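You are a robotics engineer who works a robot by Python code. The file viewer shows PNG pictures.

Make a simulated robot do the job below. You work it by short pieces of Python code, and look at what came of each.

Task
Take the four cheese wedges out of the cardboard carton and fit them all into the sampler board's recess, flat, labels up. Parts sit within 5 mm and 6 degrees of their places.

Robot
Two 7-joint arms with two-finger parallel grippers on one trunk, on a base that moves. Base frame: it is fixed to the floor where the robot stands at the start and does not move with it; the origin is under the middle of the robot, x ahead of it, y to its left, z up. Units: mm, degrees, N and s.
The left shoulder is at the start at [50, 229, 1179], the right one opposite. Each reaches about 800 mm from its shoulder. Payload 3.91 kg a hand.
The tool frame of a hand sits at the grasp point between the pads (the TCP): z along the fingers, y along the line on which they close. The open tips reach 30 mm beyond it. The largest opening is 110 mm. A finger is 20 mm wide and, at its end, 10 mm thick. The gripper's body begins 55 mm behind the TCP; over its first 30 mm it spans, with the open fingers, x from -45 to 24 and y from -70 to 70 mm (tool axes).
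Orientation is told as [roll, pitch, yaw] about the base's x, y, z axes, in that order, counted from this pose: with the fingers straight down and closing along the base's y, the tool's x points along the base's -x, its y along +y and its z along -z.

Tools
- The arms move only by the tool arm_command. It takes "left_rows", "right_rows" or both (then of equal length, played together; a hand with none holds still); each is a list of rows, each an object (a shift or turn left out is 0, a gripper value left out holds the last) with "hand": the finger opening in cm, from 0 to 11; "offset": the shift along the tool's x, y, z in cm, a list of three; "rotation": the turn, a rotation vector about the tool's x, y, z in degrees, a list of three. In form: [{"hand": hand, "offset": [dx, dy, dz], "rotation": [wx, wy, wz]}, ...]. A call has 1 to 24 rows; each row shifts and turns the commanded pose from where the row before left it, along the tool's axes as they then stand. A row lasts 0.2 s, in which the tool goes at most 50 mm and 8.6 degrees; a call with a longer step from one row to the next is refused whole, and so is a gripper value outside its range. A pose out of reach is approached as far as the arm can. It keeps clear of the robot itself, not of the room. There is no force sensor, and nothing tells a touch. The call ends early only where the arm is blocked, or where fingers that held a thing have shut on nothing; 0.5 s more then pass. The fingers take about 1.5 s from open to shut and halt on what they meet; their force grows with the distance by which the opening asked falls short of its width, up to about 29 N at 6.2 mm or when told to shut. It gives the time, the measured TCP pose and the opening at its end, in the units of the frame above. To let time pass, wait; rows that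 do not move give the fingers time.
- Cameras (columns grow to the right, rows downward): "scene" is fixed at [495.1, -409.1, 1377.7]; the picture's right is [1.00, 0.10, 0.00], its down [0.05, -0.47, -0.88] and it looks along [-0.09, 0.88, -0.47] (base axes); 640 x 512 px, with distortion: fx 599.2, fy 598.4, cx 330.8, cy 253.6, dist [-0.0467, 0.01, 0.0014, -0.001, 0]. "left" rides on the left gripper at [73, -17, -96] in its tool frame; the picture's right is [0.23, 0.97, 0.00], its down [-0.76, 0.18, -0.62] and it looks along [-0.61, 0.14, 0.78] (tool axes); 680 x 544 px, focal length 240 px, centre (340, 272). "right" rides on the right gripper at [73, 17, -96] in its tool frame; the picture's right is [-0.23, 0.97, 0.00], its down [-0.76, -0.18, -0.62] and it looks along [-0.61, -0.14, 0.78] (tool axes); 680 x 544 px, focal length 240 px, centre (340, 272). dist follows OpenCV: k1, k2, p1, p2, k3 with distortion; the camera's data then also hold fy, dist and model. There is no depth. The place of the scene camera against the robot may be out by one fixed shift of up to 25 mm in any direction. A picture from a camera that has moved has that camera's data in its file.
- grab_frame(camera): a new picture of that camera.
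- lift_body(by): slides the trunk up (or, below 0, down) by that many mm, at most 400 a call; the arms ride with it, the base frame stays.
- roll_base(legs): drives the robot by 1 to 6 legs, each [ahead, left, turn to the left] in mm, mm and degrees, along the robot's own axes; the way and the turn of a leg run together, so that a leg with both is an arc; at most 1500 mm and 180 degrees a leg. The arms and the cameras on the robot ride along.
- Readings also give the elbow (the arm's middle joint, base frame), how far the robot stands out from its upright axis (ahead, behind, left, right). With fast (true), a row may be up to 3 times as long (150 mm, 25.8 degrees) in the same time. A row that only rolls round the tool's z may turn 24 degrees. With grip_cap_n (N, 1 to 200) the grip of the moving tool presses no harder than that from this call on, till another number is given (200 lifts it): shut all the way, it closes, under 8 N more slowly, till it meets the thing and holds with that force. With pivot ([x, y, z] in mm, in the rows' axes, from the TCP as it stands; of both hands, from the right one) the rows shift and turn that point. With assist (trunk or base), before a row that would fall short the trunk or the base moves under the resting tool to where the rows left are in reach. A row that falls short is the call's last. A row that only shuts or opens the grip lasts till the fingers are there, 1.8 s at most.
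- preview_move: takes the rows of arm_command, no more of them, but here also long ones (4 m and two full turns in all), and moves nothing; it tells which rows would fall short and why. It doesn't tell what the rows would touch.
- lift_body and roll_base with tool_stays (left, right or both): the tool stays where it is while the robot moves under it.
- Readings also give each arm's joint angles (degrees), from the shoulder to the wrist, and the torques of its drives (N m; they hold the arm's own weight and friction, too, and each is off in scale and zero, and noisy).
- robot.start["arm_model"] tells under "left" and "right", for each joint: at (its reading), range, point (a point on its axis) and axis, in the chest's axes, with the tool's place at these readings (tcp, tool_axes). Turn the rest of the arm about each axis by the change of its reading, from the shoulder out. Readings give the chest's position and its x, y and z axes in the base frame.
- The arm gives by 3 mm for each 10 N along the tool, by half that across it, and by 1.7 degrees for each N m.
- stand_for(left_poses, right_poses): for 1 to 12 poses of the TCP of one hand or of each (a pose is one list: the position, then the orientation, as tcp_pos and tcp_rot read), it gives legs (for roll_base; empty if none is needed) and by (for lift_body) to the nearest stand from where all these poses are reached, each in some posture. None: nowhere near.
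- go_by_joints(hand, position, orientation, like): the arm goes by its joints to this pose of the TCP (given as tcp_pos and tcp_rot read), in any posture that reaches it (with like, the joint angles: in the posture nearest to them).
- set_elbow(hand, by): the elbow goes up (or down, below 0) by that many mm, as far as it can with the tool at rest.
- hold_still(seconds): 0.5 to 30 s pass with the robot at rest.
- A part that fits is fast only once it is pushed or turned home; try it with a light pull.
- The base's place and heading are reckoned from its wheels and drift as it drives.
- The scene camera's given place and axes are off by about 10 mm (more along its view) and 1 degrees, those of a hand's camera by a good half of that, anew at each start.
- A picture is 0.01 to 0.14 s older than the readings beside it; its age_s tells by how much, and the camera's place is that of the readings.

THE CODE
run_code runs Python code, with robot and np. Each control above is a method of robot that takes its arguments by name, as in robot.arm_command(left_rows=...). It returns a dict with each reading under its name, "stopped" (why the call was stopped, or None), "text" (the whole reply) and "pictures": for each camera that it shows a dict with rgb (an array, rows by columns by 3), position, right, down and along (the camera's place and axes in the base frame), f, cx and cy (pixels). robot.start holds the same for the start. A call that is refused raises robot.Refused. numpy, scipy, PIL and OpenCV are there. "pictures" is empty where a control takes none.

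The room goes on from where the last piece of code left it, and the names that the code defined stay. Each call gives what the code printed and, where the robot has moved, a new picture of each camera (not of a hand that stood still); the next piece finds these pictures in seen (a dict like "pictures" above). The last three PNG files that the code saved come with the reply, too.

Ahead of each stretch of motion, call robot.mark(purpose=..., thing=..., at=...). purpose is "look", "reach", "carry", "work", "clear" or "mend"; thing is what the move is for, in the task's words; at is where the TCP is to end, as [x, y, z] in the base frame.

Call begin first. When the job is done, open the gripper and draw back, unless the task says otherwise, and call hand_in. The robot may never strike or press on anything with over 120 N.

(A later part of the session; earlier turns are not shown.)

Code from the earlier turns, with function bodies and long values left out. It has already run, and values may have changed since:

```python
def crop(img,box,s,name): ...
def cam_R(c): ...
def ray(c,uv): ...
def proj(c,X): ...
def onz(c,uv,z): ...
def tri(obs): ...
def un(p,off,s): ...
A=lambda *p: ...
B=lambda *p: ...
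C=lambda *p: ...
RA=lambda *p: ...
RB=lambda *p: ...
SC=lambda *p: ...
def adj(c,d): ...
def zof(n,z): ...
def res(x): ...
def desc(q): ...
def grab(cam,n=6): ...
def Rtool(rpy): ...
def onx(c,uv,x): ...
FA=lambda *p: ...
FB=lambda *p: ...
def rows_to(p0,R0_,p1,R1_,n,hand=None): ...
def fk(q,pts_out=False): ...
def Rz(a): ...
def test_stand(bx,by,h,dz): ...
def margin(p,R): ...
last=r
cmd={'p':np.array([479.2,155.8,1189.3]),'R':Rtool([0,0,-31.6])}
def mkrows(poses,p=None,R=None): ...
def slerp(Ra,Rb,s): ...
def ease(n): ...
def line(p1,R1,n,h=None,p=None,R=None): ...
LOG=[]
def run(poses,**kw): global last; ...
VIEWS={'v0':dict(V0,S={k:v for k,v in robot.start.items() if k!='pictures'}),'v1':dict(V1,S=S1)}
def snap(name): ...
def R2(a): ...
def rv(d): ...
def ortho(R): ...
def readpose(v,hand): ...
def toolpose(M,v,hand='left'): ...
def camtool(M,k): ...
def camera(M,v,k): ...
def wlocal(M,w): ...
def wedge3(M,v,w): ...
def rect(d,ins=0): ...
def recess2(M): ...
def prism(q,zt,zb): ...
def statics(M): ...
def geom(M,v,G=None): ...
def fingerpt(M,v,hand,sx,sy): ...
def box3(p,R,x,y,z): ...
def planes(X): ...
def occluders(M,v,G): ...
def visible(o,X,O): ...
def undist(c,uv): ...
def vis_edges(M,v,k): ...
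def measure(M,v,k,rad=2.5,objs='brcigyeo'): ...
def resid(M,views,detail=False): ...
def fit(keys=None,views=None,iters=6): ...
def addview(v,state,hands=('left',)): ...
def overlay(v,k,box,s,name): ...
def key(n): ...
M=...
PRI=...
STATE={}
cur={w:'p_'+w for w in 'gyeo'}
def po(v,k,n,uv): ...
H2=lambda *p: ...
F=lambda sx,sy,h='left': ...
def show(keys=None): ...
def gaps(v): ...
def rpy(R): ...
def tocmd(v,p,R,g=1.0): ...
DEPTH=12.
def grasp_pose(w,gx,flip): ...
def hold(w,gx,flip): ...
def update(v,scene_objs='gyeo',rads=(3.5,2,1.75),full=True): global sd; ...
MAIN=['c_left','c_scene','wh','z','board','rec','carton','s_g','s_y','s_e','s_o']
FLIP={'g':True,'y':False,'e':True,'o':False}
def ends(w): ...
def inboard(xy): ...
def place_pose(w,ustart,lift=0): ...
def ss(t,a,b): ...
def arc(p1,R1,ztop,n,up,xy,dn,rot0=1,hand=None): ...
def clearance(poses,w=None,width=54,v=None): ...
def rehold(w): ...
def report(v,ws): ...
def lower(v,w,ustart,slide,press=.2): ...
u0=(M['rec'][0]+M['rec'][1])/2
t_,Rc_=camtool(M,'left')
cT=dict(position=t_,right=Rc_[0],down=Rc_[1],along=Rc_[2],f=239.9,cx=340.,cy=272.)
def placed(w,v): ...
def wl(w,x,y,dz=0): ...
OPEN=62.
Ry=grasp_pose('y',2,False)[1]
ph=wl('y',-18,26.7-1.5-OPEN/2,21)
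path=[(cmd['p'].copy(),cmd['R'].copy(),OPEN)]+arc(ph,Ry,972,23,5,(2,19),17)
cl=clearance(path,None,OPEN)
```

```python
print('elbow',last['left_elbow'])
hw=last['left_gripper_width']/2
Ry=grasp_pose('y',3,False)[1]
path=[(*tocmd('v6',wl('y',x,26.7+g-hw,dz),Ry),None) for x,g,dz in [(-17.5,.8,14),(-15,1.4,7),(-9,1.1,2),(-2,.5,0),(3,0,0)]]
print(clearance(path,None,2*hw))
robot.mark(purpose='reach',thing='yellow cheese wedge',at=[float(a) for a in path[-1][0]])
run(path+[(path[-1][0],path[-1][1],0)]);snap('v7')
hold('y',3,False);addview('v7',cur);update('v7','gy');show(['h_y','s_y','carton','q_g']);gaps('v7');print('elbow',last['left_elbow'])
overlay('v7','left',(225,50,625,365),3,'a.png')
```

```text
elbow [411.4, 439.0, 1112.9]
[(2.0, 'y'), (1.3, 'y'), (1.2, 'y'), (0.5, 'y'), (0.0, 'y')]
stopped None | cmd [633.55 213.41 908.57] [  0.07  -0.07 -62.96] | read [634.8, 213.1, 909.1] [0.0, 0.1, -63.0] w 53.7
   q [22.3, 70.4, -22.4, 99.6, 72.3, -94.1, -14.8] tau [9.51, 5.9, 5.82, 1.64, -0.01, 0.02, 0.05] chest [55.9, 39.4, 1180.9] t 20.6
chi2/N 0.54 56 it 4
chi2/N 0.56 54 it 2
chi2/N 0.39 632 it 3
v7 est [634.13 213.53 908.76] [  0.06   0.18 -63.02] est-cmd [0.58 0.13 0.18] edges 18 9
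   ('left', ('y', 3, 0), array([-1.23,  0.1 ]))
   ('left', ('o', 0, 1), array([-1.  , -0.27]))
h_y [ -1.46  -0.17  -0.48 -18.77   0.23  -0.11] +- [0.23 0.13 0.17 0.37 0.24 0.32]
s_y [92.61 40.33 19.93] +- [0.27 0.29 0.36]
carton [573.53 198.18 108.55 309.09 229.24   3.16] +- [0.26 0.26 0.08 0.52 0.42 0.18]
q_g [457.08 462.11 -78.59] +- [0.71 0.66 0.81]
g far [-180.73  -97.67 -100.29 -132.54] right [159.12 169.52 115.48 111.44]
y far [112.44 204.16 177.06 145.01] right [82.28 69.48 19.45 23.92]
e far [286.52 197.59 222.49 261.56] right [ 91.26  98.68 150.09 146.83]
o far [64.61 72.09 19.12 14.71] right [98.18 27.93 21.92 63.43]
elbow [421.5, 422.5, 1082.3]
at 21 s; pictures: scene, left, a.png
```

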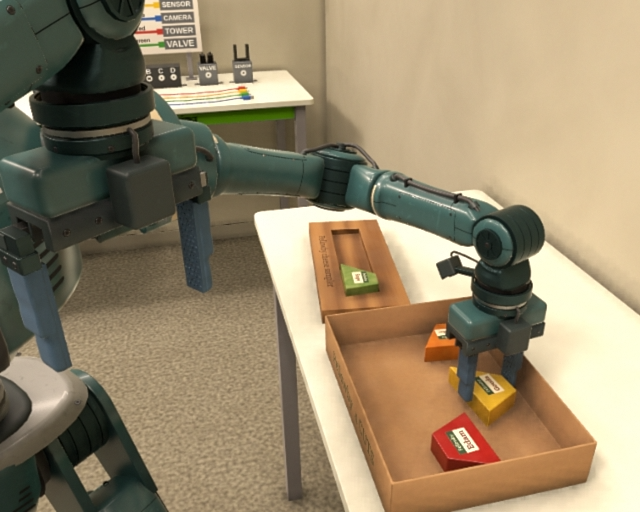

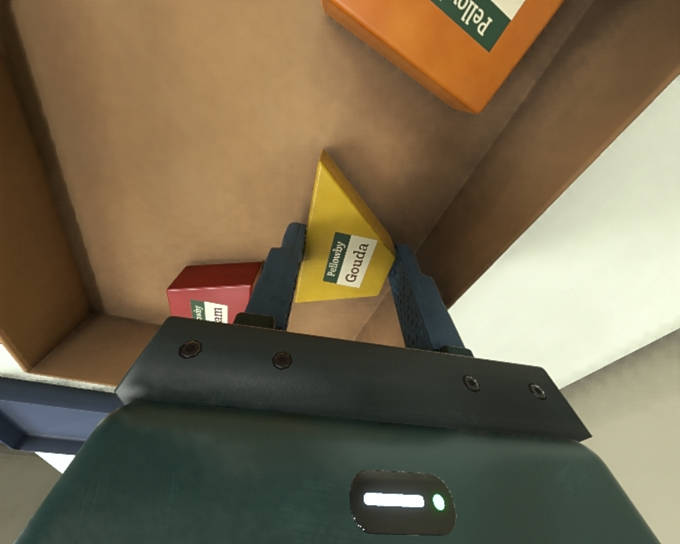

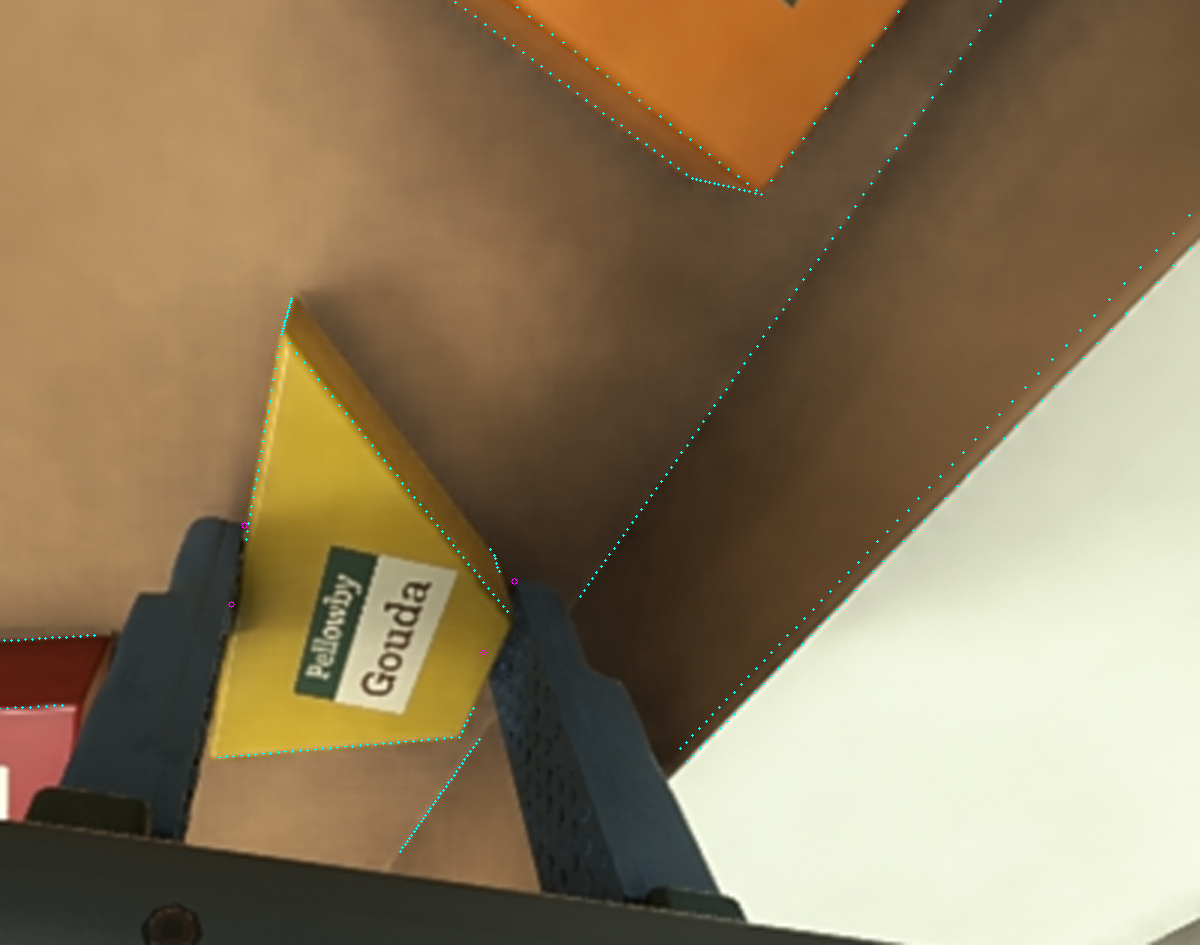

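```python
def uend(w,v):
    q=inboard(geom(M,v)[w][:4]);a,b=(q[0],q[3]) if FLIP[w] else (q[1],q[2]);vc=(M['rec'][3]+M['rec'][4])/2
    return a[0]+(b[0]-a[0])*(vc-a[1])/(b[1]-a[1])
us=uend('g','v7');pp,Rp=place_pose('y',us+7,16);print(us,pp,rpy(Rp))
path=arc(pp,Rp,985,24,6,(1,23),17,rot0=2)
eu=np.r_[R2(M['board'][2])@[1,0],0]
path=[(p+eu*14*ss(i+1,8,19)*(1-ss(i+1,20,24)),R,h) for i,(p,R,h) in enumerate(path)]
print(clearance(path,'y'))
r=robot.preview_move(left_rows=mkrows(path));print({k:v for k,v in r.items() if k!='pictures'})
for l in LOG: print(l[2]['left_elbow'],l[2]['left_joint angles'])
```

```text
-64.70434643721347 [445.61 516.71 935.86] [  0.     0.   101.73]
[(6.1, 'wall0'), (6.3, 'wall0'), (10.5, 'wall0'), (13.4, 'wall0'), (19.9, 'wall0'), (21.8, 'wall0'), (24.9, 'wall0'), (29.2, 'wall0'), (24.7, 'wall1'), (22.2, 'wall1'), (22.2, 'wall1'), (22.2, 'wall1'), (22.2, 'wall1'), (22.5, 'wall1'), (38.9, 'wall1'), (40.3, 'g'), (40.3, 'g'), (37.6, 'g'), (30.6, 'g'), (21.0, 'g'), (10.5, 'g'), (1.0, 'g'), (2.2, 'g'), (5.0, 'g')]
{'stopped': None, 'text': 'every row is in reach', 'every row is in reach': ''}
[355.4, 473.2, 1259.7] [24.8, 107.8, -38.3, 125.3, 96.8, -70.7, -22.9]
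[381.2, 468.2, 1224.0] [18.9, 99.8, -41.9, 123.5, 85.1, -66.0, -18.7]
[280.3, 449.8, 1365.0] [22.4, 133.8, -80.0, 118.0, 120.5, -34.7, 105.3]
[293.8, 448.4, 1360.9] [20.1, 131.8, -80.0, 118.3, 118.1, -31.8, 108.0]
[293.8, 448.4, 1360.9] [20.1, 131.7, -79.9, 118.3, 118.1, -31.8, 108.0]
[411.4, 439.0, 1112.9] [17.7, 77.0, -19.0, 102.8, 77.8, -92.0, -15.2]
[421.5, 422.5, 1082.3] [22.3, 70.4, -22.4, 99.6, 72.3, -94.1, -14.8]
at 21 s; pictures: scene
```

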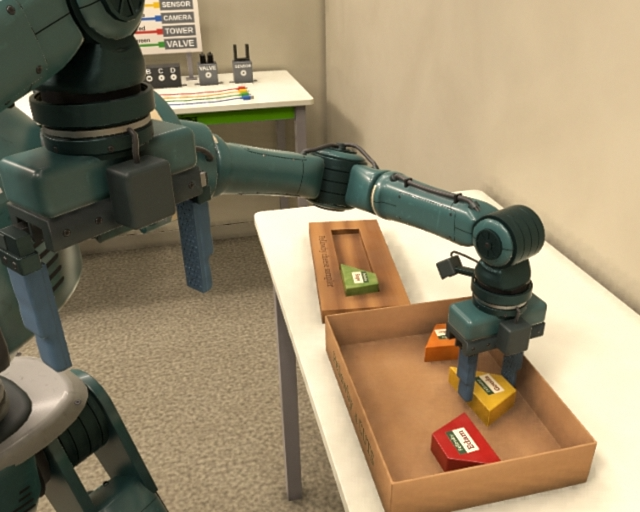

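```python
def arc(p1,R1,ztop,n,up,xy,dn,rot0=1,rot1=None,hand=None):
    p0_=cmd['p'];e0=rpy(cmd['R']);e1=rpy(R1);out=[];rot1=rot1 or n
    w=np.zeros(n);w[rot0:rot1]=1;w[rot0]=.8;w[rot1-1]=.6;fr=np.cumsum(w)/w.sum();print('deg/row',abs(e1-e0)[2]/w.sum())
    for i in range(1,n+1):
        q=p0_+(p1-p0_)*ss(i,*xy);q[2]=p0_[2]+(ztop-p0_[2])*ss(i,0,up)+(p1[2]-ztop)*ss(i,dn,n)
        out.append((q,Rtool(e0+(e1-e0)*fr[i-1]),hand(i) if hand else None))
    return out
pp,Rp=place_pose('y',us+8,16)
path=arc(pp,Rp,982,24,6,(.5,21),18,rot0=1,rot1=21)
path=[(p+eu*10*ss(i+1,8,19)*(1-ss(i+1,20,24)),R,h) for i,(p,R,h) in enumerate(path)]
cl=clearance(path,'y');print(cl);assert min(cl)[0]>4
robot.mark(purpose='carry',thing='yellow cheese wedge',at=[float(a) for a in place_pose('y',us+.7)[0]])
run(path);snap('v8');print('elbow',last['left_elbow'])
rehold('y');addview('v8',cur);update('v8','gy');report('v8','gy');show(['h_y','z','rec','board','s_g','s_y'])
overlay('v8','left',(225,0,565,355),3,'a.png');overlay('v8','scene',(300,215,420,330),8,'b.png')
```

```text
deg/row 8.489584124789836
[(6.1, 'wall0'), (6.5, 'wall0'), (9.5, 'wall0'), (15.8, 'wall0'), (20.6, 'wall0'), (24.2, 'wall0'), (29.2, 'wall0'), (23.1, 'wall1'), (19.2, 'wall1'), (19.2, 'wall1'), (19.2, 'wall1'), (19.2, 'wall1'), (21.7, 'wall1'), (37.3, 'g'), (37.3, 'g'), (37.3, 'g'), (37.3, 'g'), (37.3, 'g'), (33.9, 'g'), (25.4, 'g'), (14.3, 'g'), (10.1, 'g'), (7.4, 'g'), (5.0, 'g')]
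stopped None | cmd [445.42 517.69 935.86] [  0.     0.   101.73] | read [445.2, 517.9, 935.0] [0.1, 0.0, 101.6] w 53.7
   q [24.8, 134.1, -88.8, 108.7, 132.3, -35.7, 85.9] tau [-1.35, 6.9, 3.8, -2.22, -0.04, 0.06, 0.07] chest [55.9, 39.5, 1180.3] t 25.8
elbow [272.7, 454.5, 1360.7]
chi2/N 0.9 38 it 8
chi2/N 0.77 36 it 4
chi2/N 0.39 666 it 3
v8 est [445.1  518.4  935.71] [  0.09   0.02 101.56] est-cmd [-0.32  0.71 -0.15] edges 11 6
g bottom u,v [[-44.0, 27.5], [-127.8, 26.8], [-118.0, -26.4], [-85.5, -26.1]] z-floor [0. 0. 0. 0.]
y bottom u,v [[-76.6, -25.8], [16.2, -26.3], [-3.5, 27.1], [-35.9, 27.3]] z-floor [15.52 16.34 16.54 16.26]
h_y [ -1.94  -0.19  -0.64 -18.67   0.32  -0.54] +- [0.25 0.12 0.18 0.32 0.23 0.34]
z [861.49 886.38 919.11 864.78 875.57] +- [0.44 0.38 0.36 0.36 0.4 ]
rec [-118.78 -129.29  124.1   -27.98   28.03] +- [0.38 0.38 0.46 0.22 0.13]
board [440.2  546.31 101.22 328.72 139.86] +- [0.32 0.42 0.08 0.72 0.29]
s_g [83.74 41.85  9.35] +- [0.24 0.32 0.18]
s_y [92.75 40.43 19.96] +- [0.25 0.26 0.33]
at 26 s; pictures: scene, left, a.png, b.png
```

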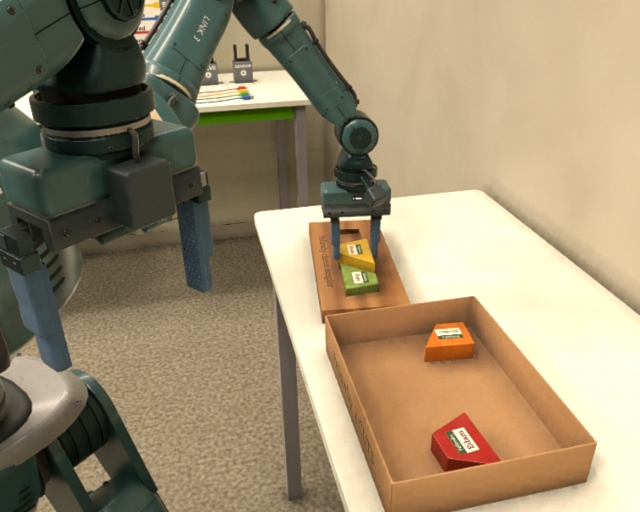

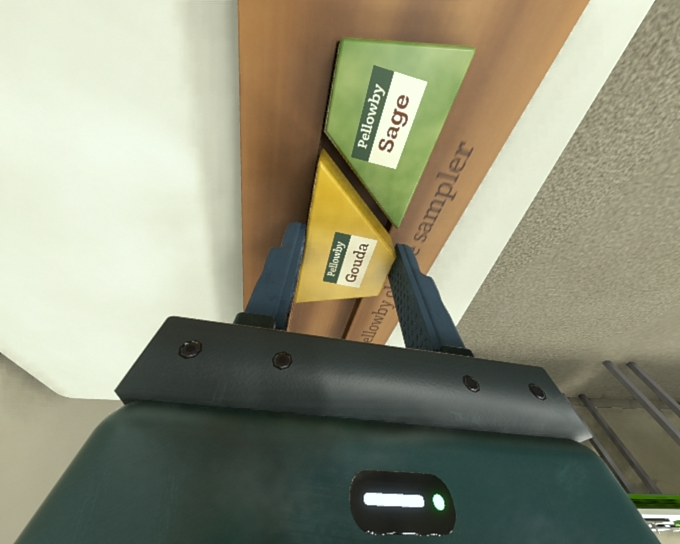

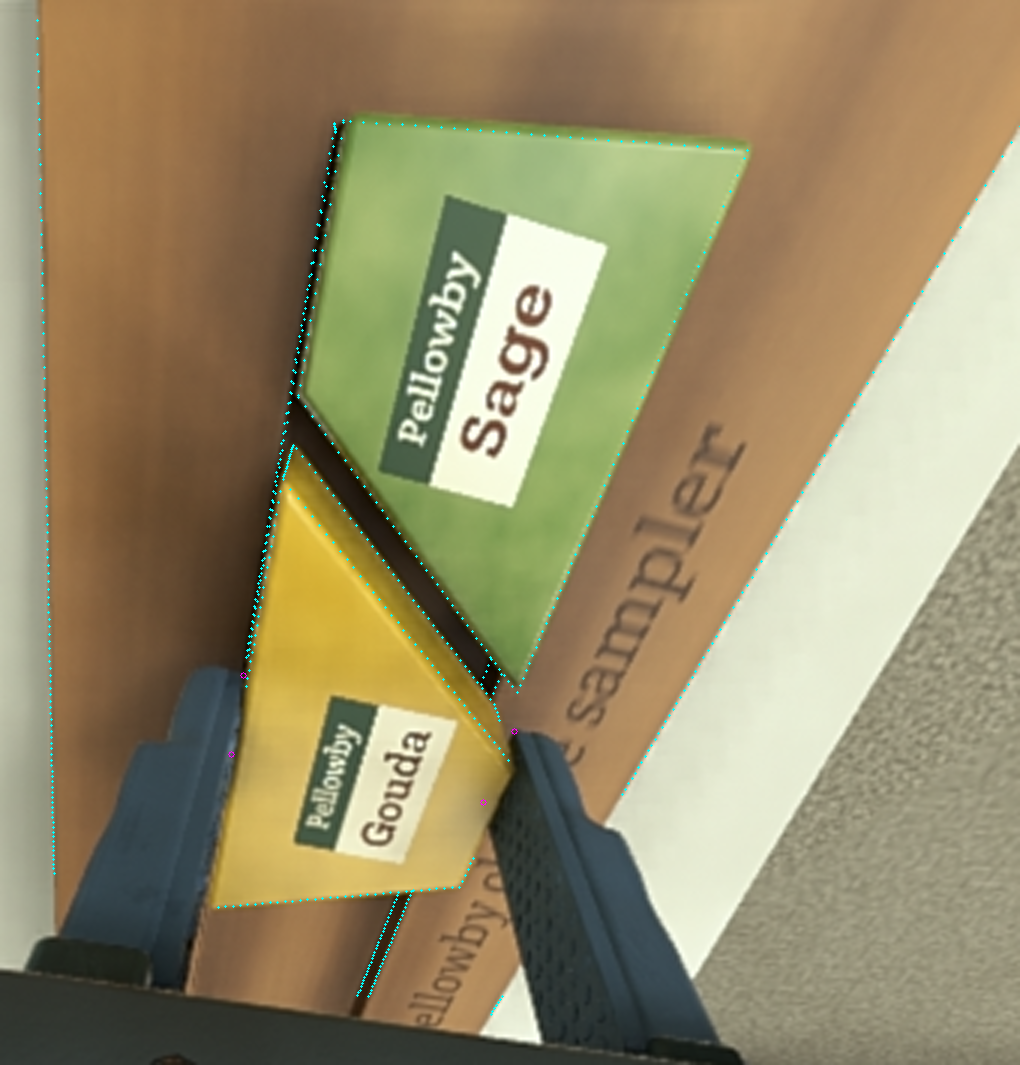

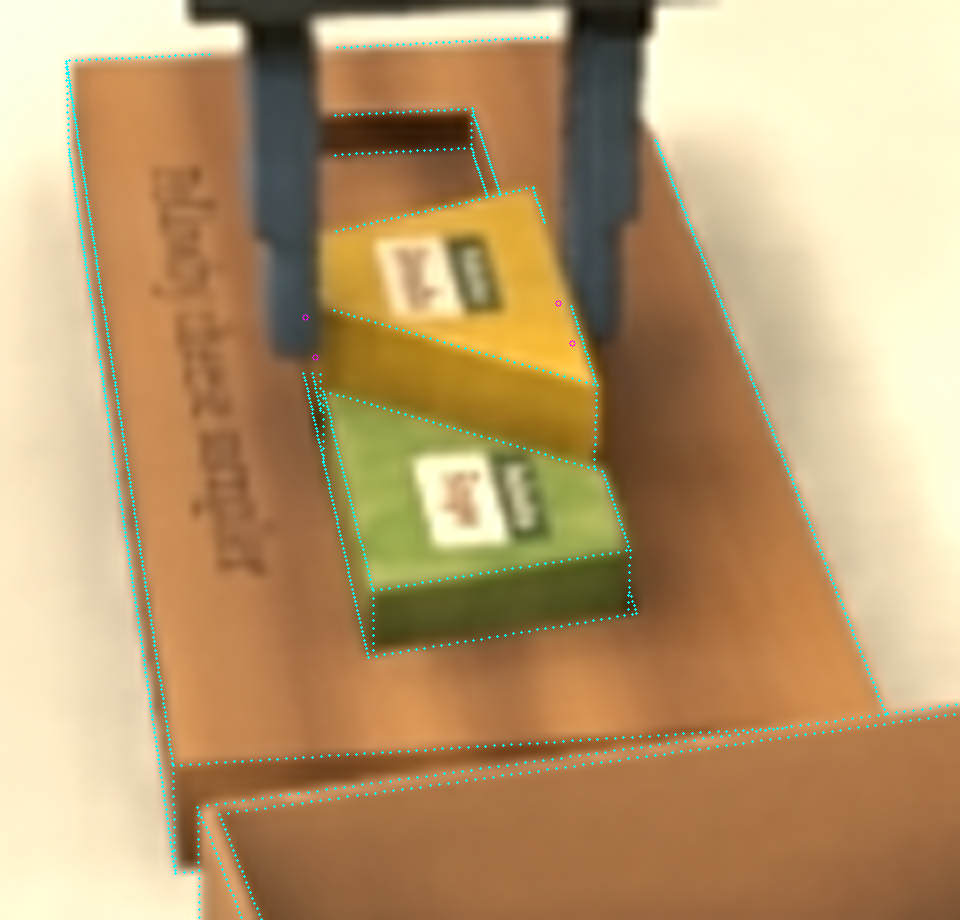

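```python
us=uend('g','v8');M['h_y'][2]=-.4
robot.mark(purpose='carry',thing='yellow cheese wedge',at=[float(a) for a in place_pose('y',us+.4)[0]])
run(lower('v8','y',us+.4,4,press=0));snap('v9')
rehold('y');addview('v9',cur);update('v9','gy');report('v9','gy');show(['h_y','z','rec','board'])
overlay('v9','left',(205,0,565,355),3,'a.png');crop(VIEWS['v9']['scene']['rgb'],(300,215,420,330),8,'b.png');crop(VIEWS['v9']['left']['rgb'],(270,0,520,350),3,'c.png')
```

```text
move [  2.03  -8.21 -16.12]
stopped None | cmd [447.45 509.48 919.74] [ -0.09  -0.02 101.79] | read [448.6, 512.9, 921.9] [0.2, -0.3, 101.3] w 53.7
   q [23.0, 131.8, -88.5, 109.0, 130.9, -33.2, 88.0] tau [0.45, 5.29, 4.36, -0.28, 0.54, 0.26, 0.22] chest [55.6, 39.9, 1180.3] t 27.1
chi2/N 0.47 24 it 8
chi2/N 0.61 28 it 4
chi2/N 0.4 694 it 3
v9 est [447.6  513.22 921.18] [  0.18  -0.28 101.3 ] est-cmd [0.16 3.74 1.44] edges 11 3
   ('left', ('g', 0, 1), array([0.1 , 1.01]))
   ('left', ('y', 3, 0), array([-1.05,  0.21]))
g bottom u,v [[-44.4, 27.7], [-128.0, 26.8], [-118.2, -26.4], [-85.7, -26.1]] z-floor [0. 0. 0. 0.]
y bottom u,v [[-81.7, -26.7], [11.1, -27.4], [-8.5, 26.0], [-40.7, 26.3]] z-floor [0.3  1.66 1.84 1.37]
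h_y [ -1.83  -0.19  -0.57 -18.77   0.32  -0.56] +- [0.27 0.12 0.2  0.38 0.24 0.5 ]
z [861.62 886.59 919.14 864.8  875.81] +- [0.43 0.35 0.35 0.35 0.36]
rec [-118.72 -129.23  124.01  -27.93   28.02] +- [0.38 0.38 0.45 0.22 0.12]
board [440.56 546.24 101.17 328.51 139.71] +- [0.28 0.41 0.07 0.71 0.28]
at 27 s; pictures: scene, left, a.png, b.png, c.png
```

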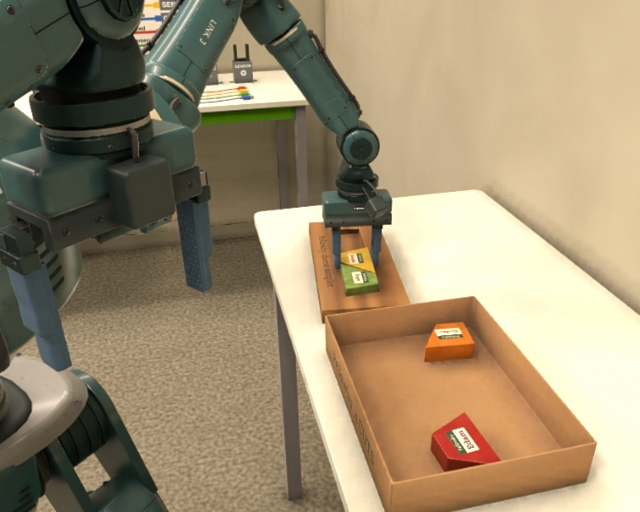

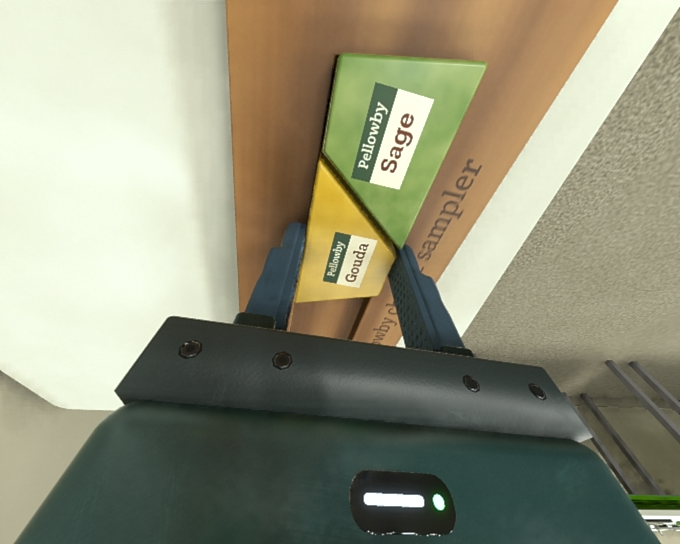

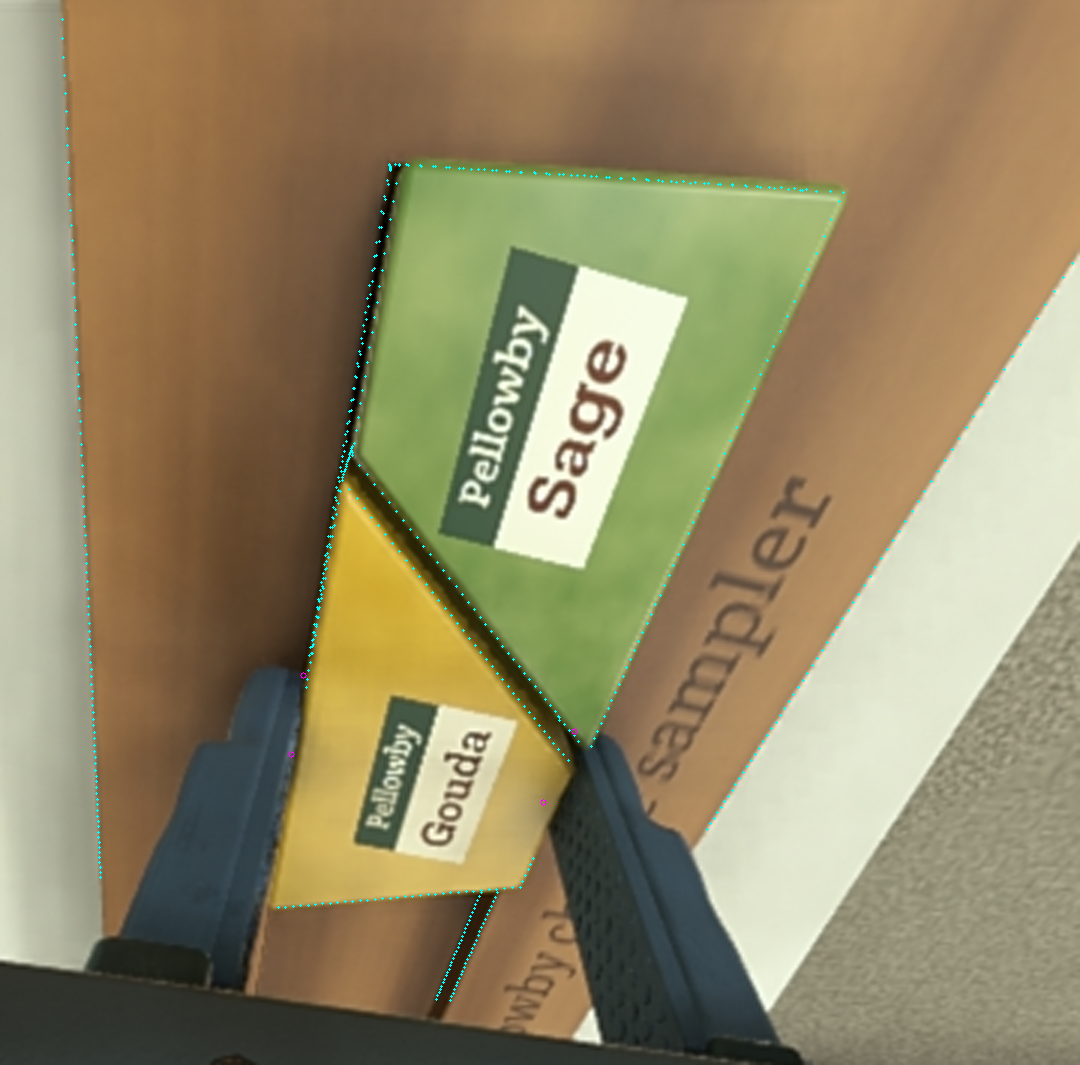

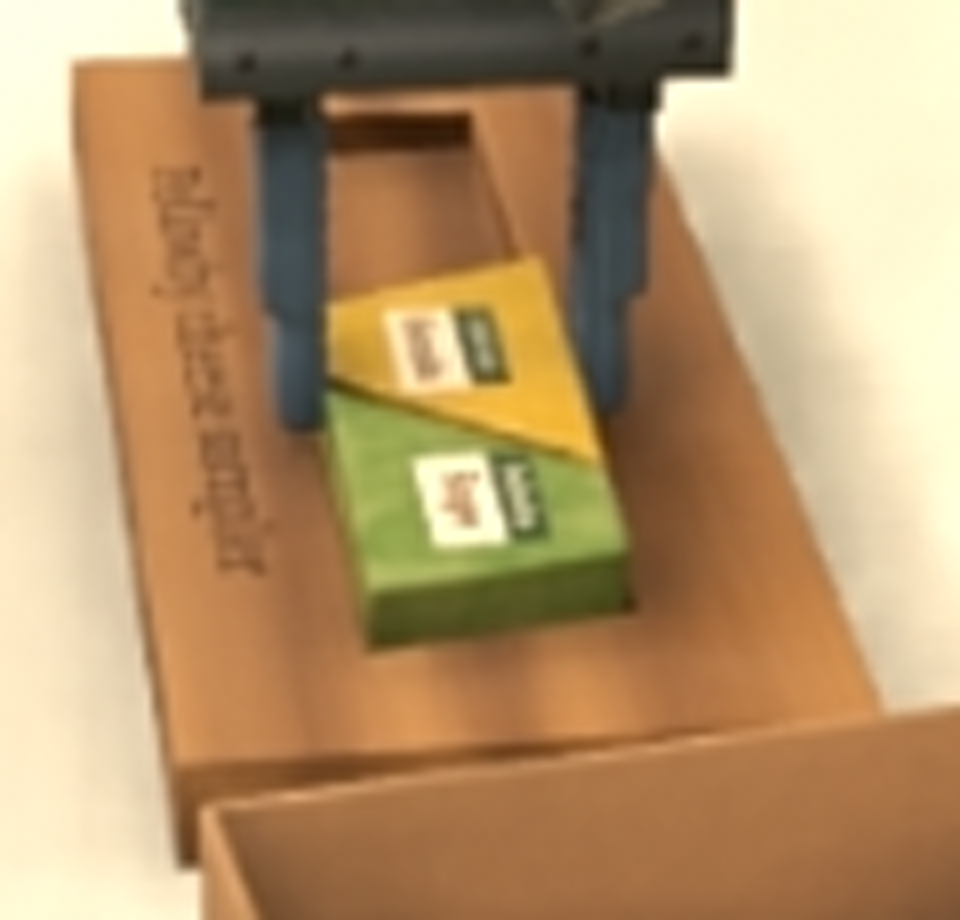

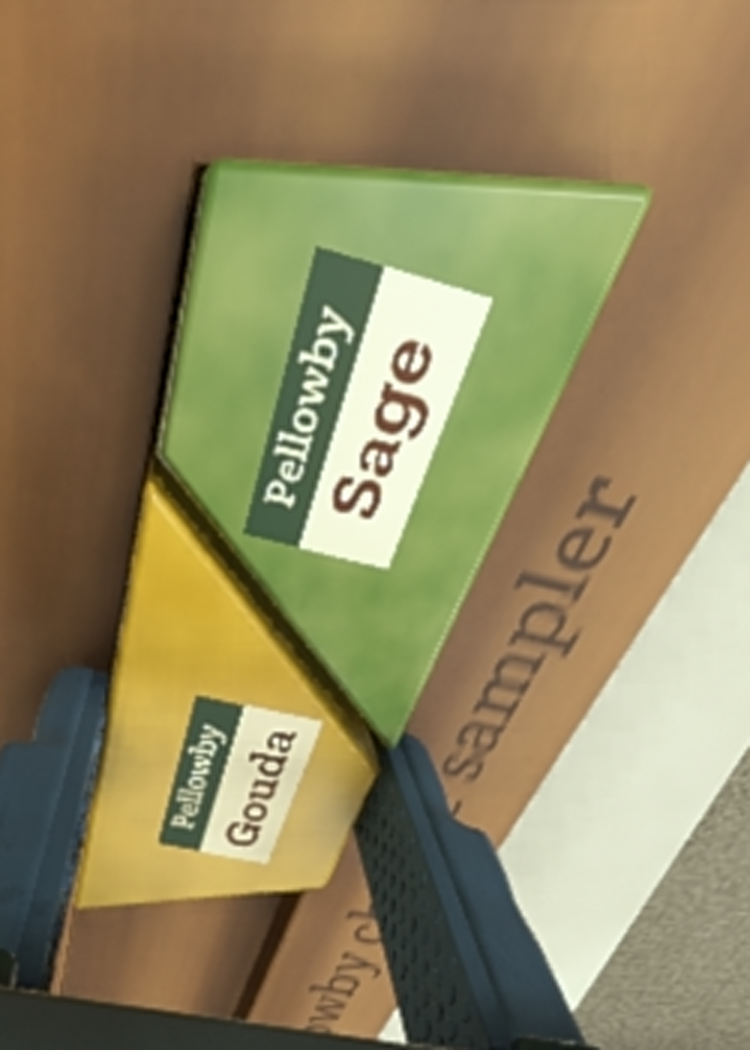

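```python
OPEN=70.
pg,Rg=grasp_pose('e',4.8,True);pg=pg+[-.5,0,.2]
path=[(cmd['p'].copy(),cmd['R'].copy(),OPEN)]+arc(pg,Rg,972,24,5,(2,20),17,rot0=1,rot1=22)
cl=clearance(path,None,OPEN);print(pg,cl);assert min(cl[3:])[0]>3.5
robot.mark(purpose='clear',thing='yellow cheese wedge',at=[float(a) for a in cmd['p']])
run(path[:1]);snap('v10')
M['q_g0']=M['q_g'].copy();PRI['q_g0']=PRI['q_g']
for v in('v6','v7','v8'): STATE[v]['g']='q_g0'
placed('y','v9');addview('v10',cur);update('v10','gy');report('v10','gy')
overlay('v10','left',(205,0,565,355),3,'a.png')
```

```text
deg/row 8.261652601185574
[591.11 111.29 908.37] [(4.5, 'board'), (6.3, 'board'), (6.5, 'g'), (11.7, 'y'), (26.3, 'y'), (36.9, 'y'), (40.8, 'y'), (41.2, 'y'), (29.9, 'wall1'), (24.3, 'wall1'), (24.3, 'wall1'), (24.3, 'wall1'), (24.3, 'wall1'), (24.7, 'wall1'), (53.2, 'o'), (53.2, 'o'), (53.3, 'e'), (53.3, 'e'), (45.8, 'wall3'), (39.6, 'wall3'), (28.2, 'e'), (14.7, 'e'), (6.9, 'e'), (7.2, 'e'), (7.2, 'e')]
stopped None | cmd [447.45 509.48 919.74] [ -0.09  -0.02 101.79] | read [449.3, 509.4, 919.6] [0.2, 0.2, 101.7] w 69.9
   q [23.0, 131.5, -88.4, 109.1, 131.2, -33.1, 88.5] tau [-0.19, 6.86, 3.28, -1.98, 0.02, 0.01, -0.06] chest [56.0, 39.5, 1180.2] t 27.9
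chi2/N 0.57 26 it 4
chi2/N 0.58 26 it 1
chi2/N 0.41 720 it 3
v10 est [449.01 509.42 919.37] [  0.2    0.19 101.78] est-cmd [ 1.57 -0.06 -0.37] edges 10 3
   ('left', ('g', 0, 1), array([0.25, 0.9 ]))
g bottom u,v [[-44.7, 27.8], [-128.4, 26.9], [-118.5, -26.3], [-85.9, -26.0]] z-floor [0. 0. 0. 0.]
y bottom u,v [[-81.9, -26.7], [11.0, -28.0], [-8.3, 25.6], [-40.4, 26.1]] z-floor [0. 0. 0. 0.]
at 28 s; pictures: scene, left, a.png
```

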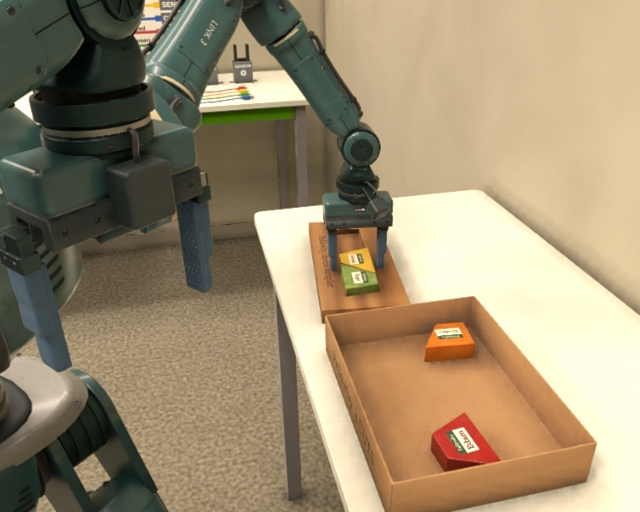

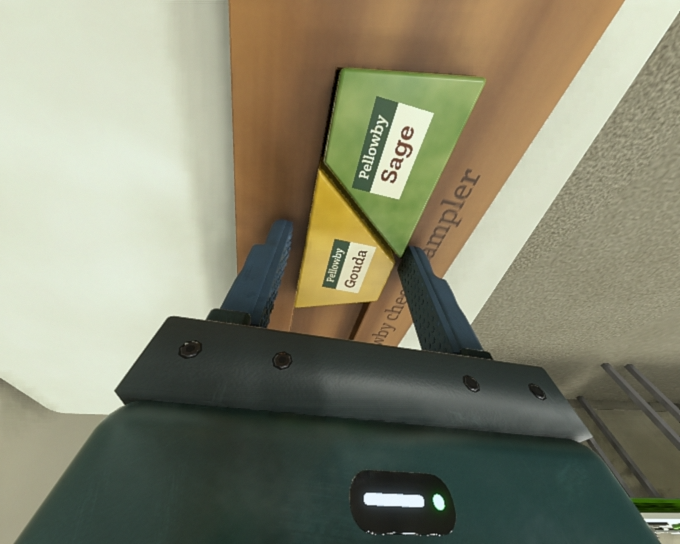

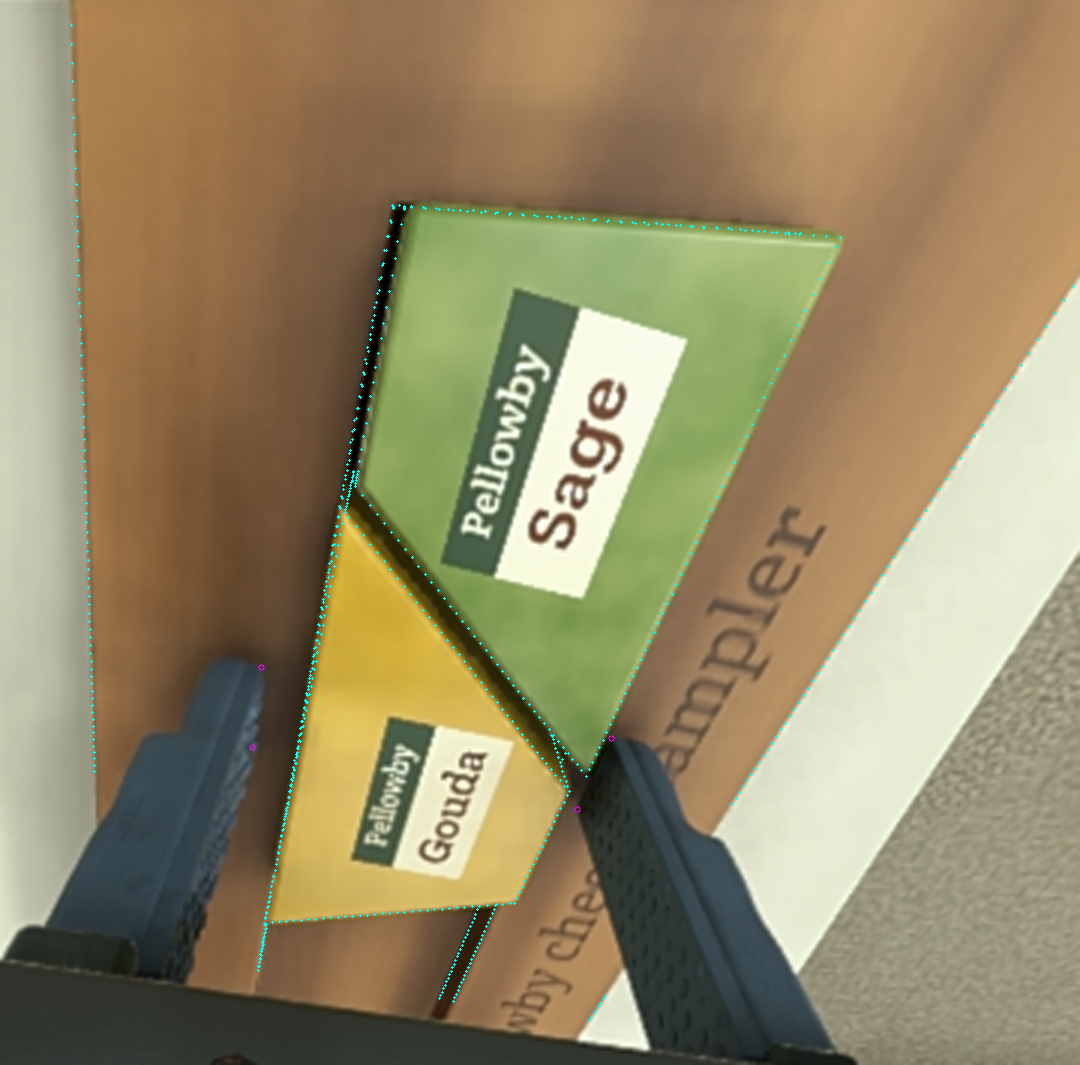

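```python
path=arc(pg+[0,0,26],Rg,972,22,5,(2,20),17,rot0=1,rot1=22)
cl=clearance(path,None,OPEN);print(cl);assert min(cl)[0]>4
robot.mark(purpose='reach',thing='red cheese wedge',at=[float(a) for a in pg])
run(path);snap('v11');print('elbow',last['left_elbow'])
addview('v11',cur);update('v11','gye');show(['p_e','s_e','z']);report('v11','gy')
overlay('v11','left',(205,100,505,355),4,'a.png')
```

```text
deg/row 8.261652601185574
[(4.3, 'board'), (5.6, 'g'), (11.5, 'g'), (26.1, 'g'), (36.6, 'g'), (40.3, 'g'), (40.3, 'g'), (25.8, 'wall1'), (22.5, 'wall1'), (22.5, 'wall1'), (22.4, 'wall1'), (22.4, 'wall1'), (28.8, 'wall1'), (51.4, 'o'), (51.4, 'e'), (51.4, 'e'), (51.4, 'e'), (43.6, 'wall3'), (35.6, 'wall3'), (27.0, 'e'), (17.7, 'e'), (13.8, 'e')]
stopped None | cmd [591.11 111.29 934.37] [  0.     0.   -66.75] | read [593.0, 110.6, 934.4] [-0.1, 0.1, -67.0] w 69.9
   q [-50.3, 124.8, 26.8, 107.9, 104.5, -57.4, 0.7] tau [12.73, 2.18, 4.81, -0.53, 0.0, -0.04, 0.11] chest [56.0, 39.5, 1180.1] t 32.8
elbow [480.1, 337.8, 1286.3]
chi2/N 0.52 42 it 4
chi2/N 0.4 42 it 2
chi2/N 0.4 762 it 5
v11 est [593.12 111.15 934.89] [ -0.14   0.08 -66.99] est-cmd [ 2.01 -0.14  0.52] edges 12 9
p_e [593.5  106.38 113.45] +- [0.29 0.35 0.19]
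s_e [89.17 29.95 20.11] +- [0.42 0.62 0.26]
z [861.59 886.68 919.06 864.6  875.85] +- [0.42 0.34 0.34 0.33 0.34]
g bottom u,v [[-44.8, 27.9], [-128.5, 26.9], [-118.6, -26.3], [-86.0, -25.9]] z-floor [0. 0. 0. 0.]
y bottom u,v [[-82.0, -26.8], [11.0, -28.0], [-8.3, 25.6], [-40.5, 26.0]] z-floor [0. 0. 0. 0.]
at 33 s; pictures: scene, left, a.png
```

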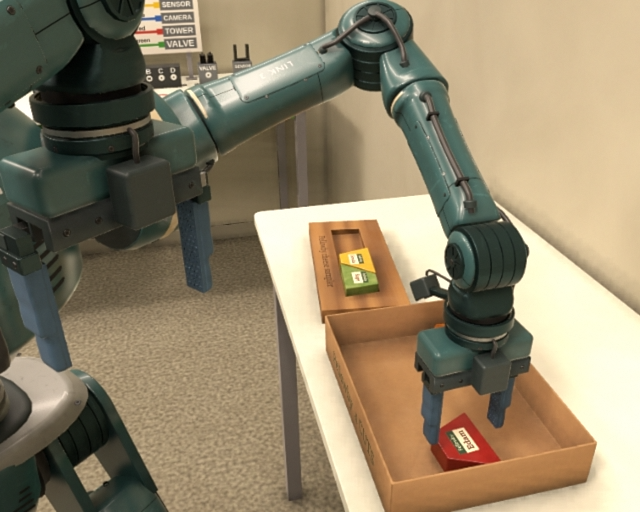

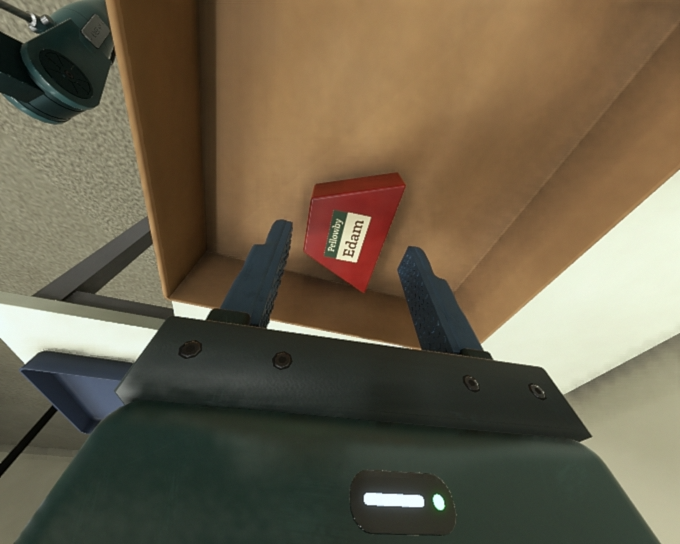

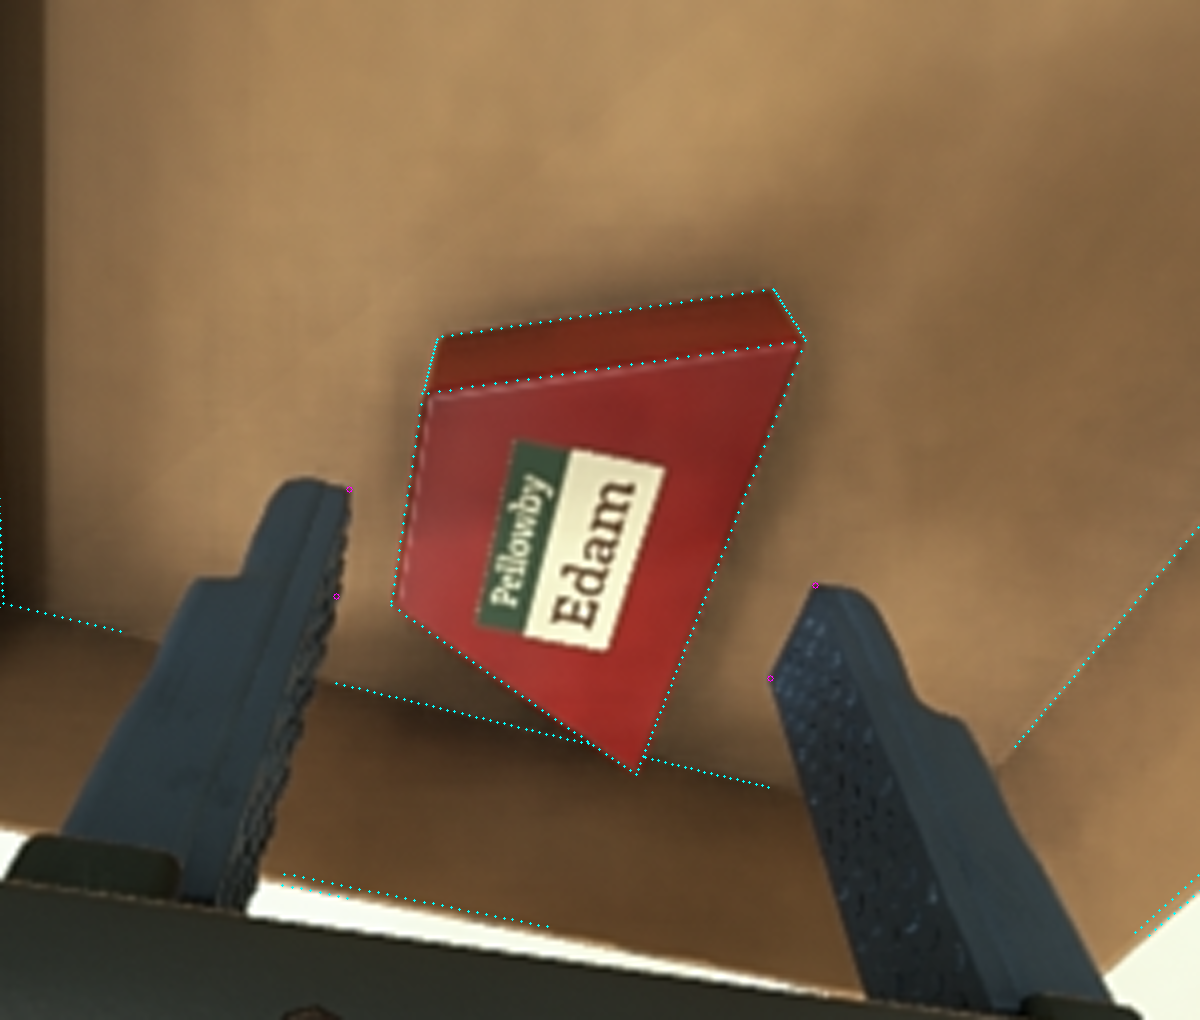

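```python
pg,Rg=grasp_pose('e',4.5,True);pc,Rc=tocmd('v11',pg,Rg)
robot.mark(purpose='reach',thing='red cheese wedge',at=[float(a) for a in pg])
run(line(pc,Rc,3)+[(pc,Rc,0)]);snap('v12')
hold('e',4.5,True);addview('v12',cur);update('v12','e');show(['h_e','s_e'])
us=uend('y','v12');pp,Rp=place_pose('e',us+8,16);pp=pp-[.7,.3,0];print(us,pp,rpy(Rp))
path=arc(pp,Rp,982,24,5,(1,21),18,rot0=1,rot1=22)
path=[(p+eu*10*ss(i+1,8,19)*(1-ss(i+1,20,24)),R,h) for i,(p,R,h) in enumerate(path)]
cl=clearance(path,'e');print(cl)
overlay('v12','left',(205,100,505,355),4,'a.png')
```

```text
stopped None | cmd [589.7  110.65 907.54] [  0.14  -0.08 -66.32] | read [589.8, 110.2, 907.9] [0.2, 0.0, -66.5] w 53.7
   q [-54.4, 126.1, 26.3, 107.4, 102.2, -53.1, 3.2] tau [12.23, 1.87, 4.95, -1.27, 0.0, 0.02, -0.01] chest [55.9, 39.4, 1180.1] t 34.6
chi2/N 0.58 32 it 4
chi2/N 0.48 28 it 4
chi2/N 0.4 790 it 3
v12 est [590.51 110.29 908.29] [  0.18  -0.05 -66.46] est-cmd [ 0.81 -0.36  0.76] edges 10 4
   ('left', ('e', 2, 3), array([-0.97, -0.59]))
h_e [  4.85   0.04 179.87 -18.81  -0.1   -0.4 ] +- [0.26 0.12 0.19 0.32 0.25 0.25]
s_e [89.1  29.76 20.02] +- [0.34 0.48 0.22]
0.8564591077487975 [432.47 583.8  936.14] [  0.     0.   101.24]
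deg/row 8.213606376922522
[(16.1, 'wall3'), (18.5, 'wall3'), (28.8, 'wall3'), (47.0, 'wall3'), (59.1, 'wall2'), (53.7, 'o'), (48.9, 'o'), (48.9, 'o'), (25.3, 'wall1'), (19.8, 'wall1'), (19.8, 'wall1'), (19.8, 'wall1'), (30.1, 'wall1'), (37.6, 'g'), (37.6, 'g'), (37.6, 'g'), (37.6, 'g'), (37.6, 'g'), (34.2, 'y'), (25.7, 'y'), (14.7, 'y'), (11.2, 'y'), (8.0, 'y'), (6.4, 'board')]
at 35 s; pictures: scene, left, a.png
```

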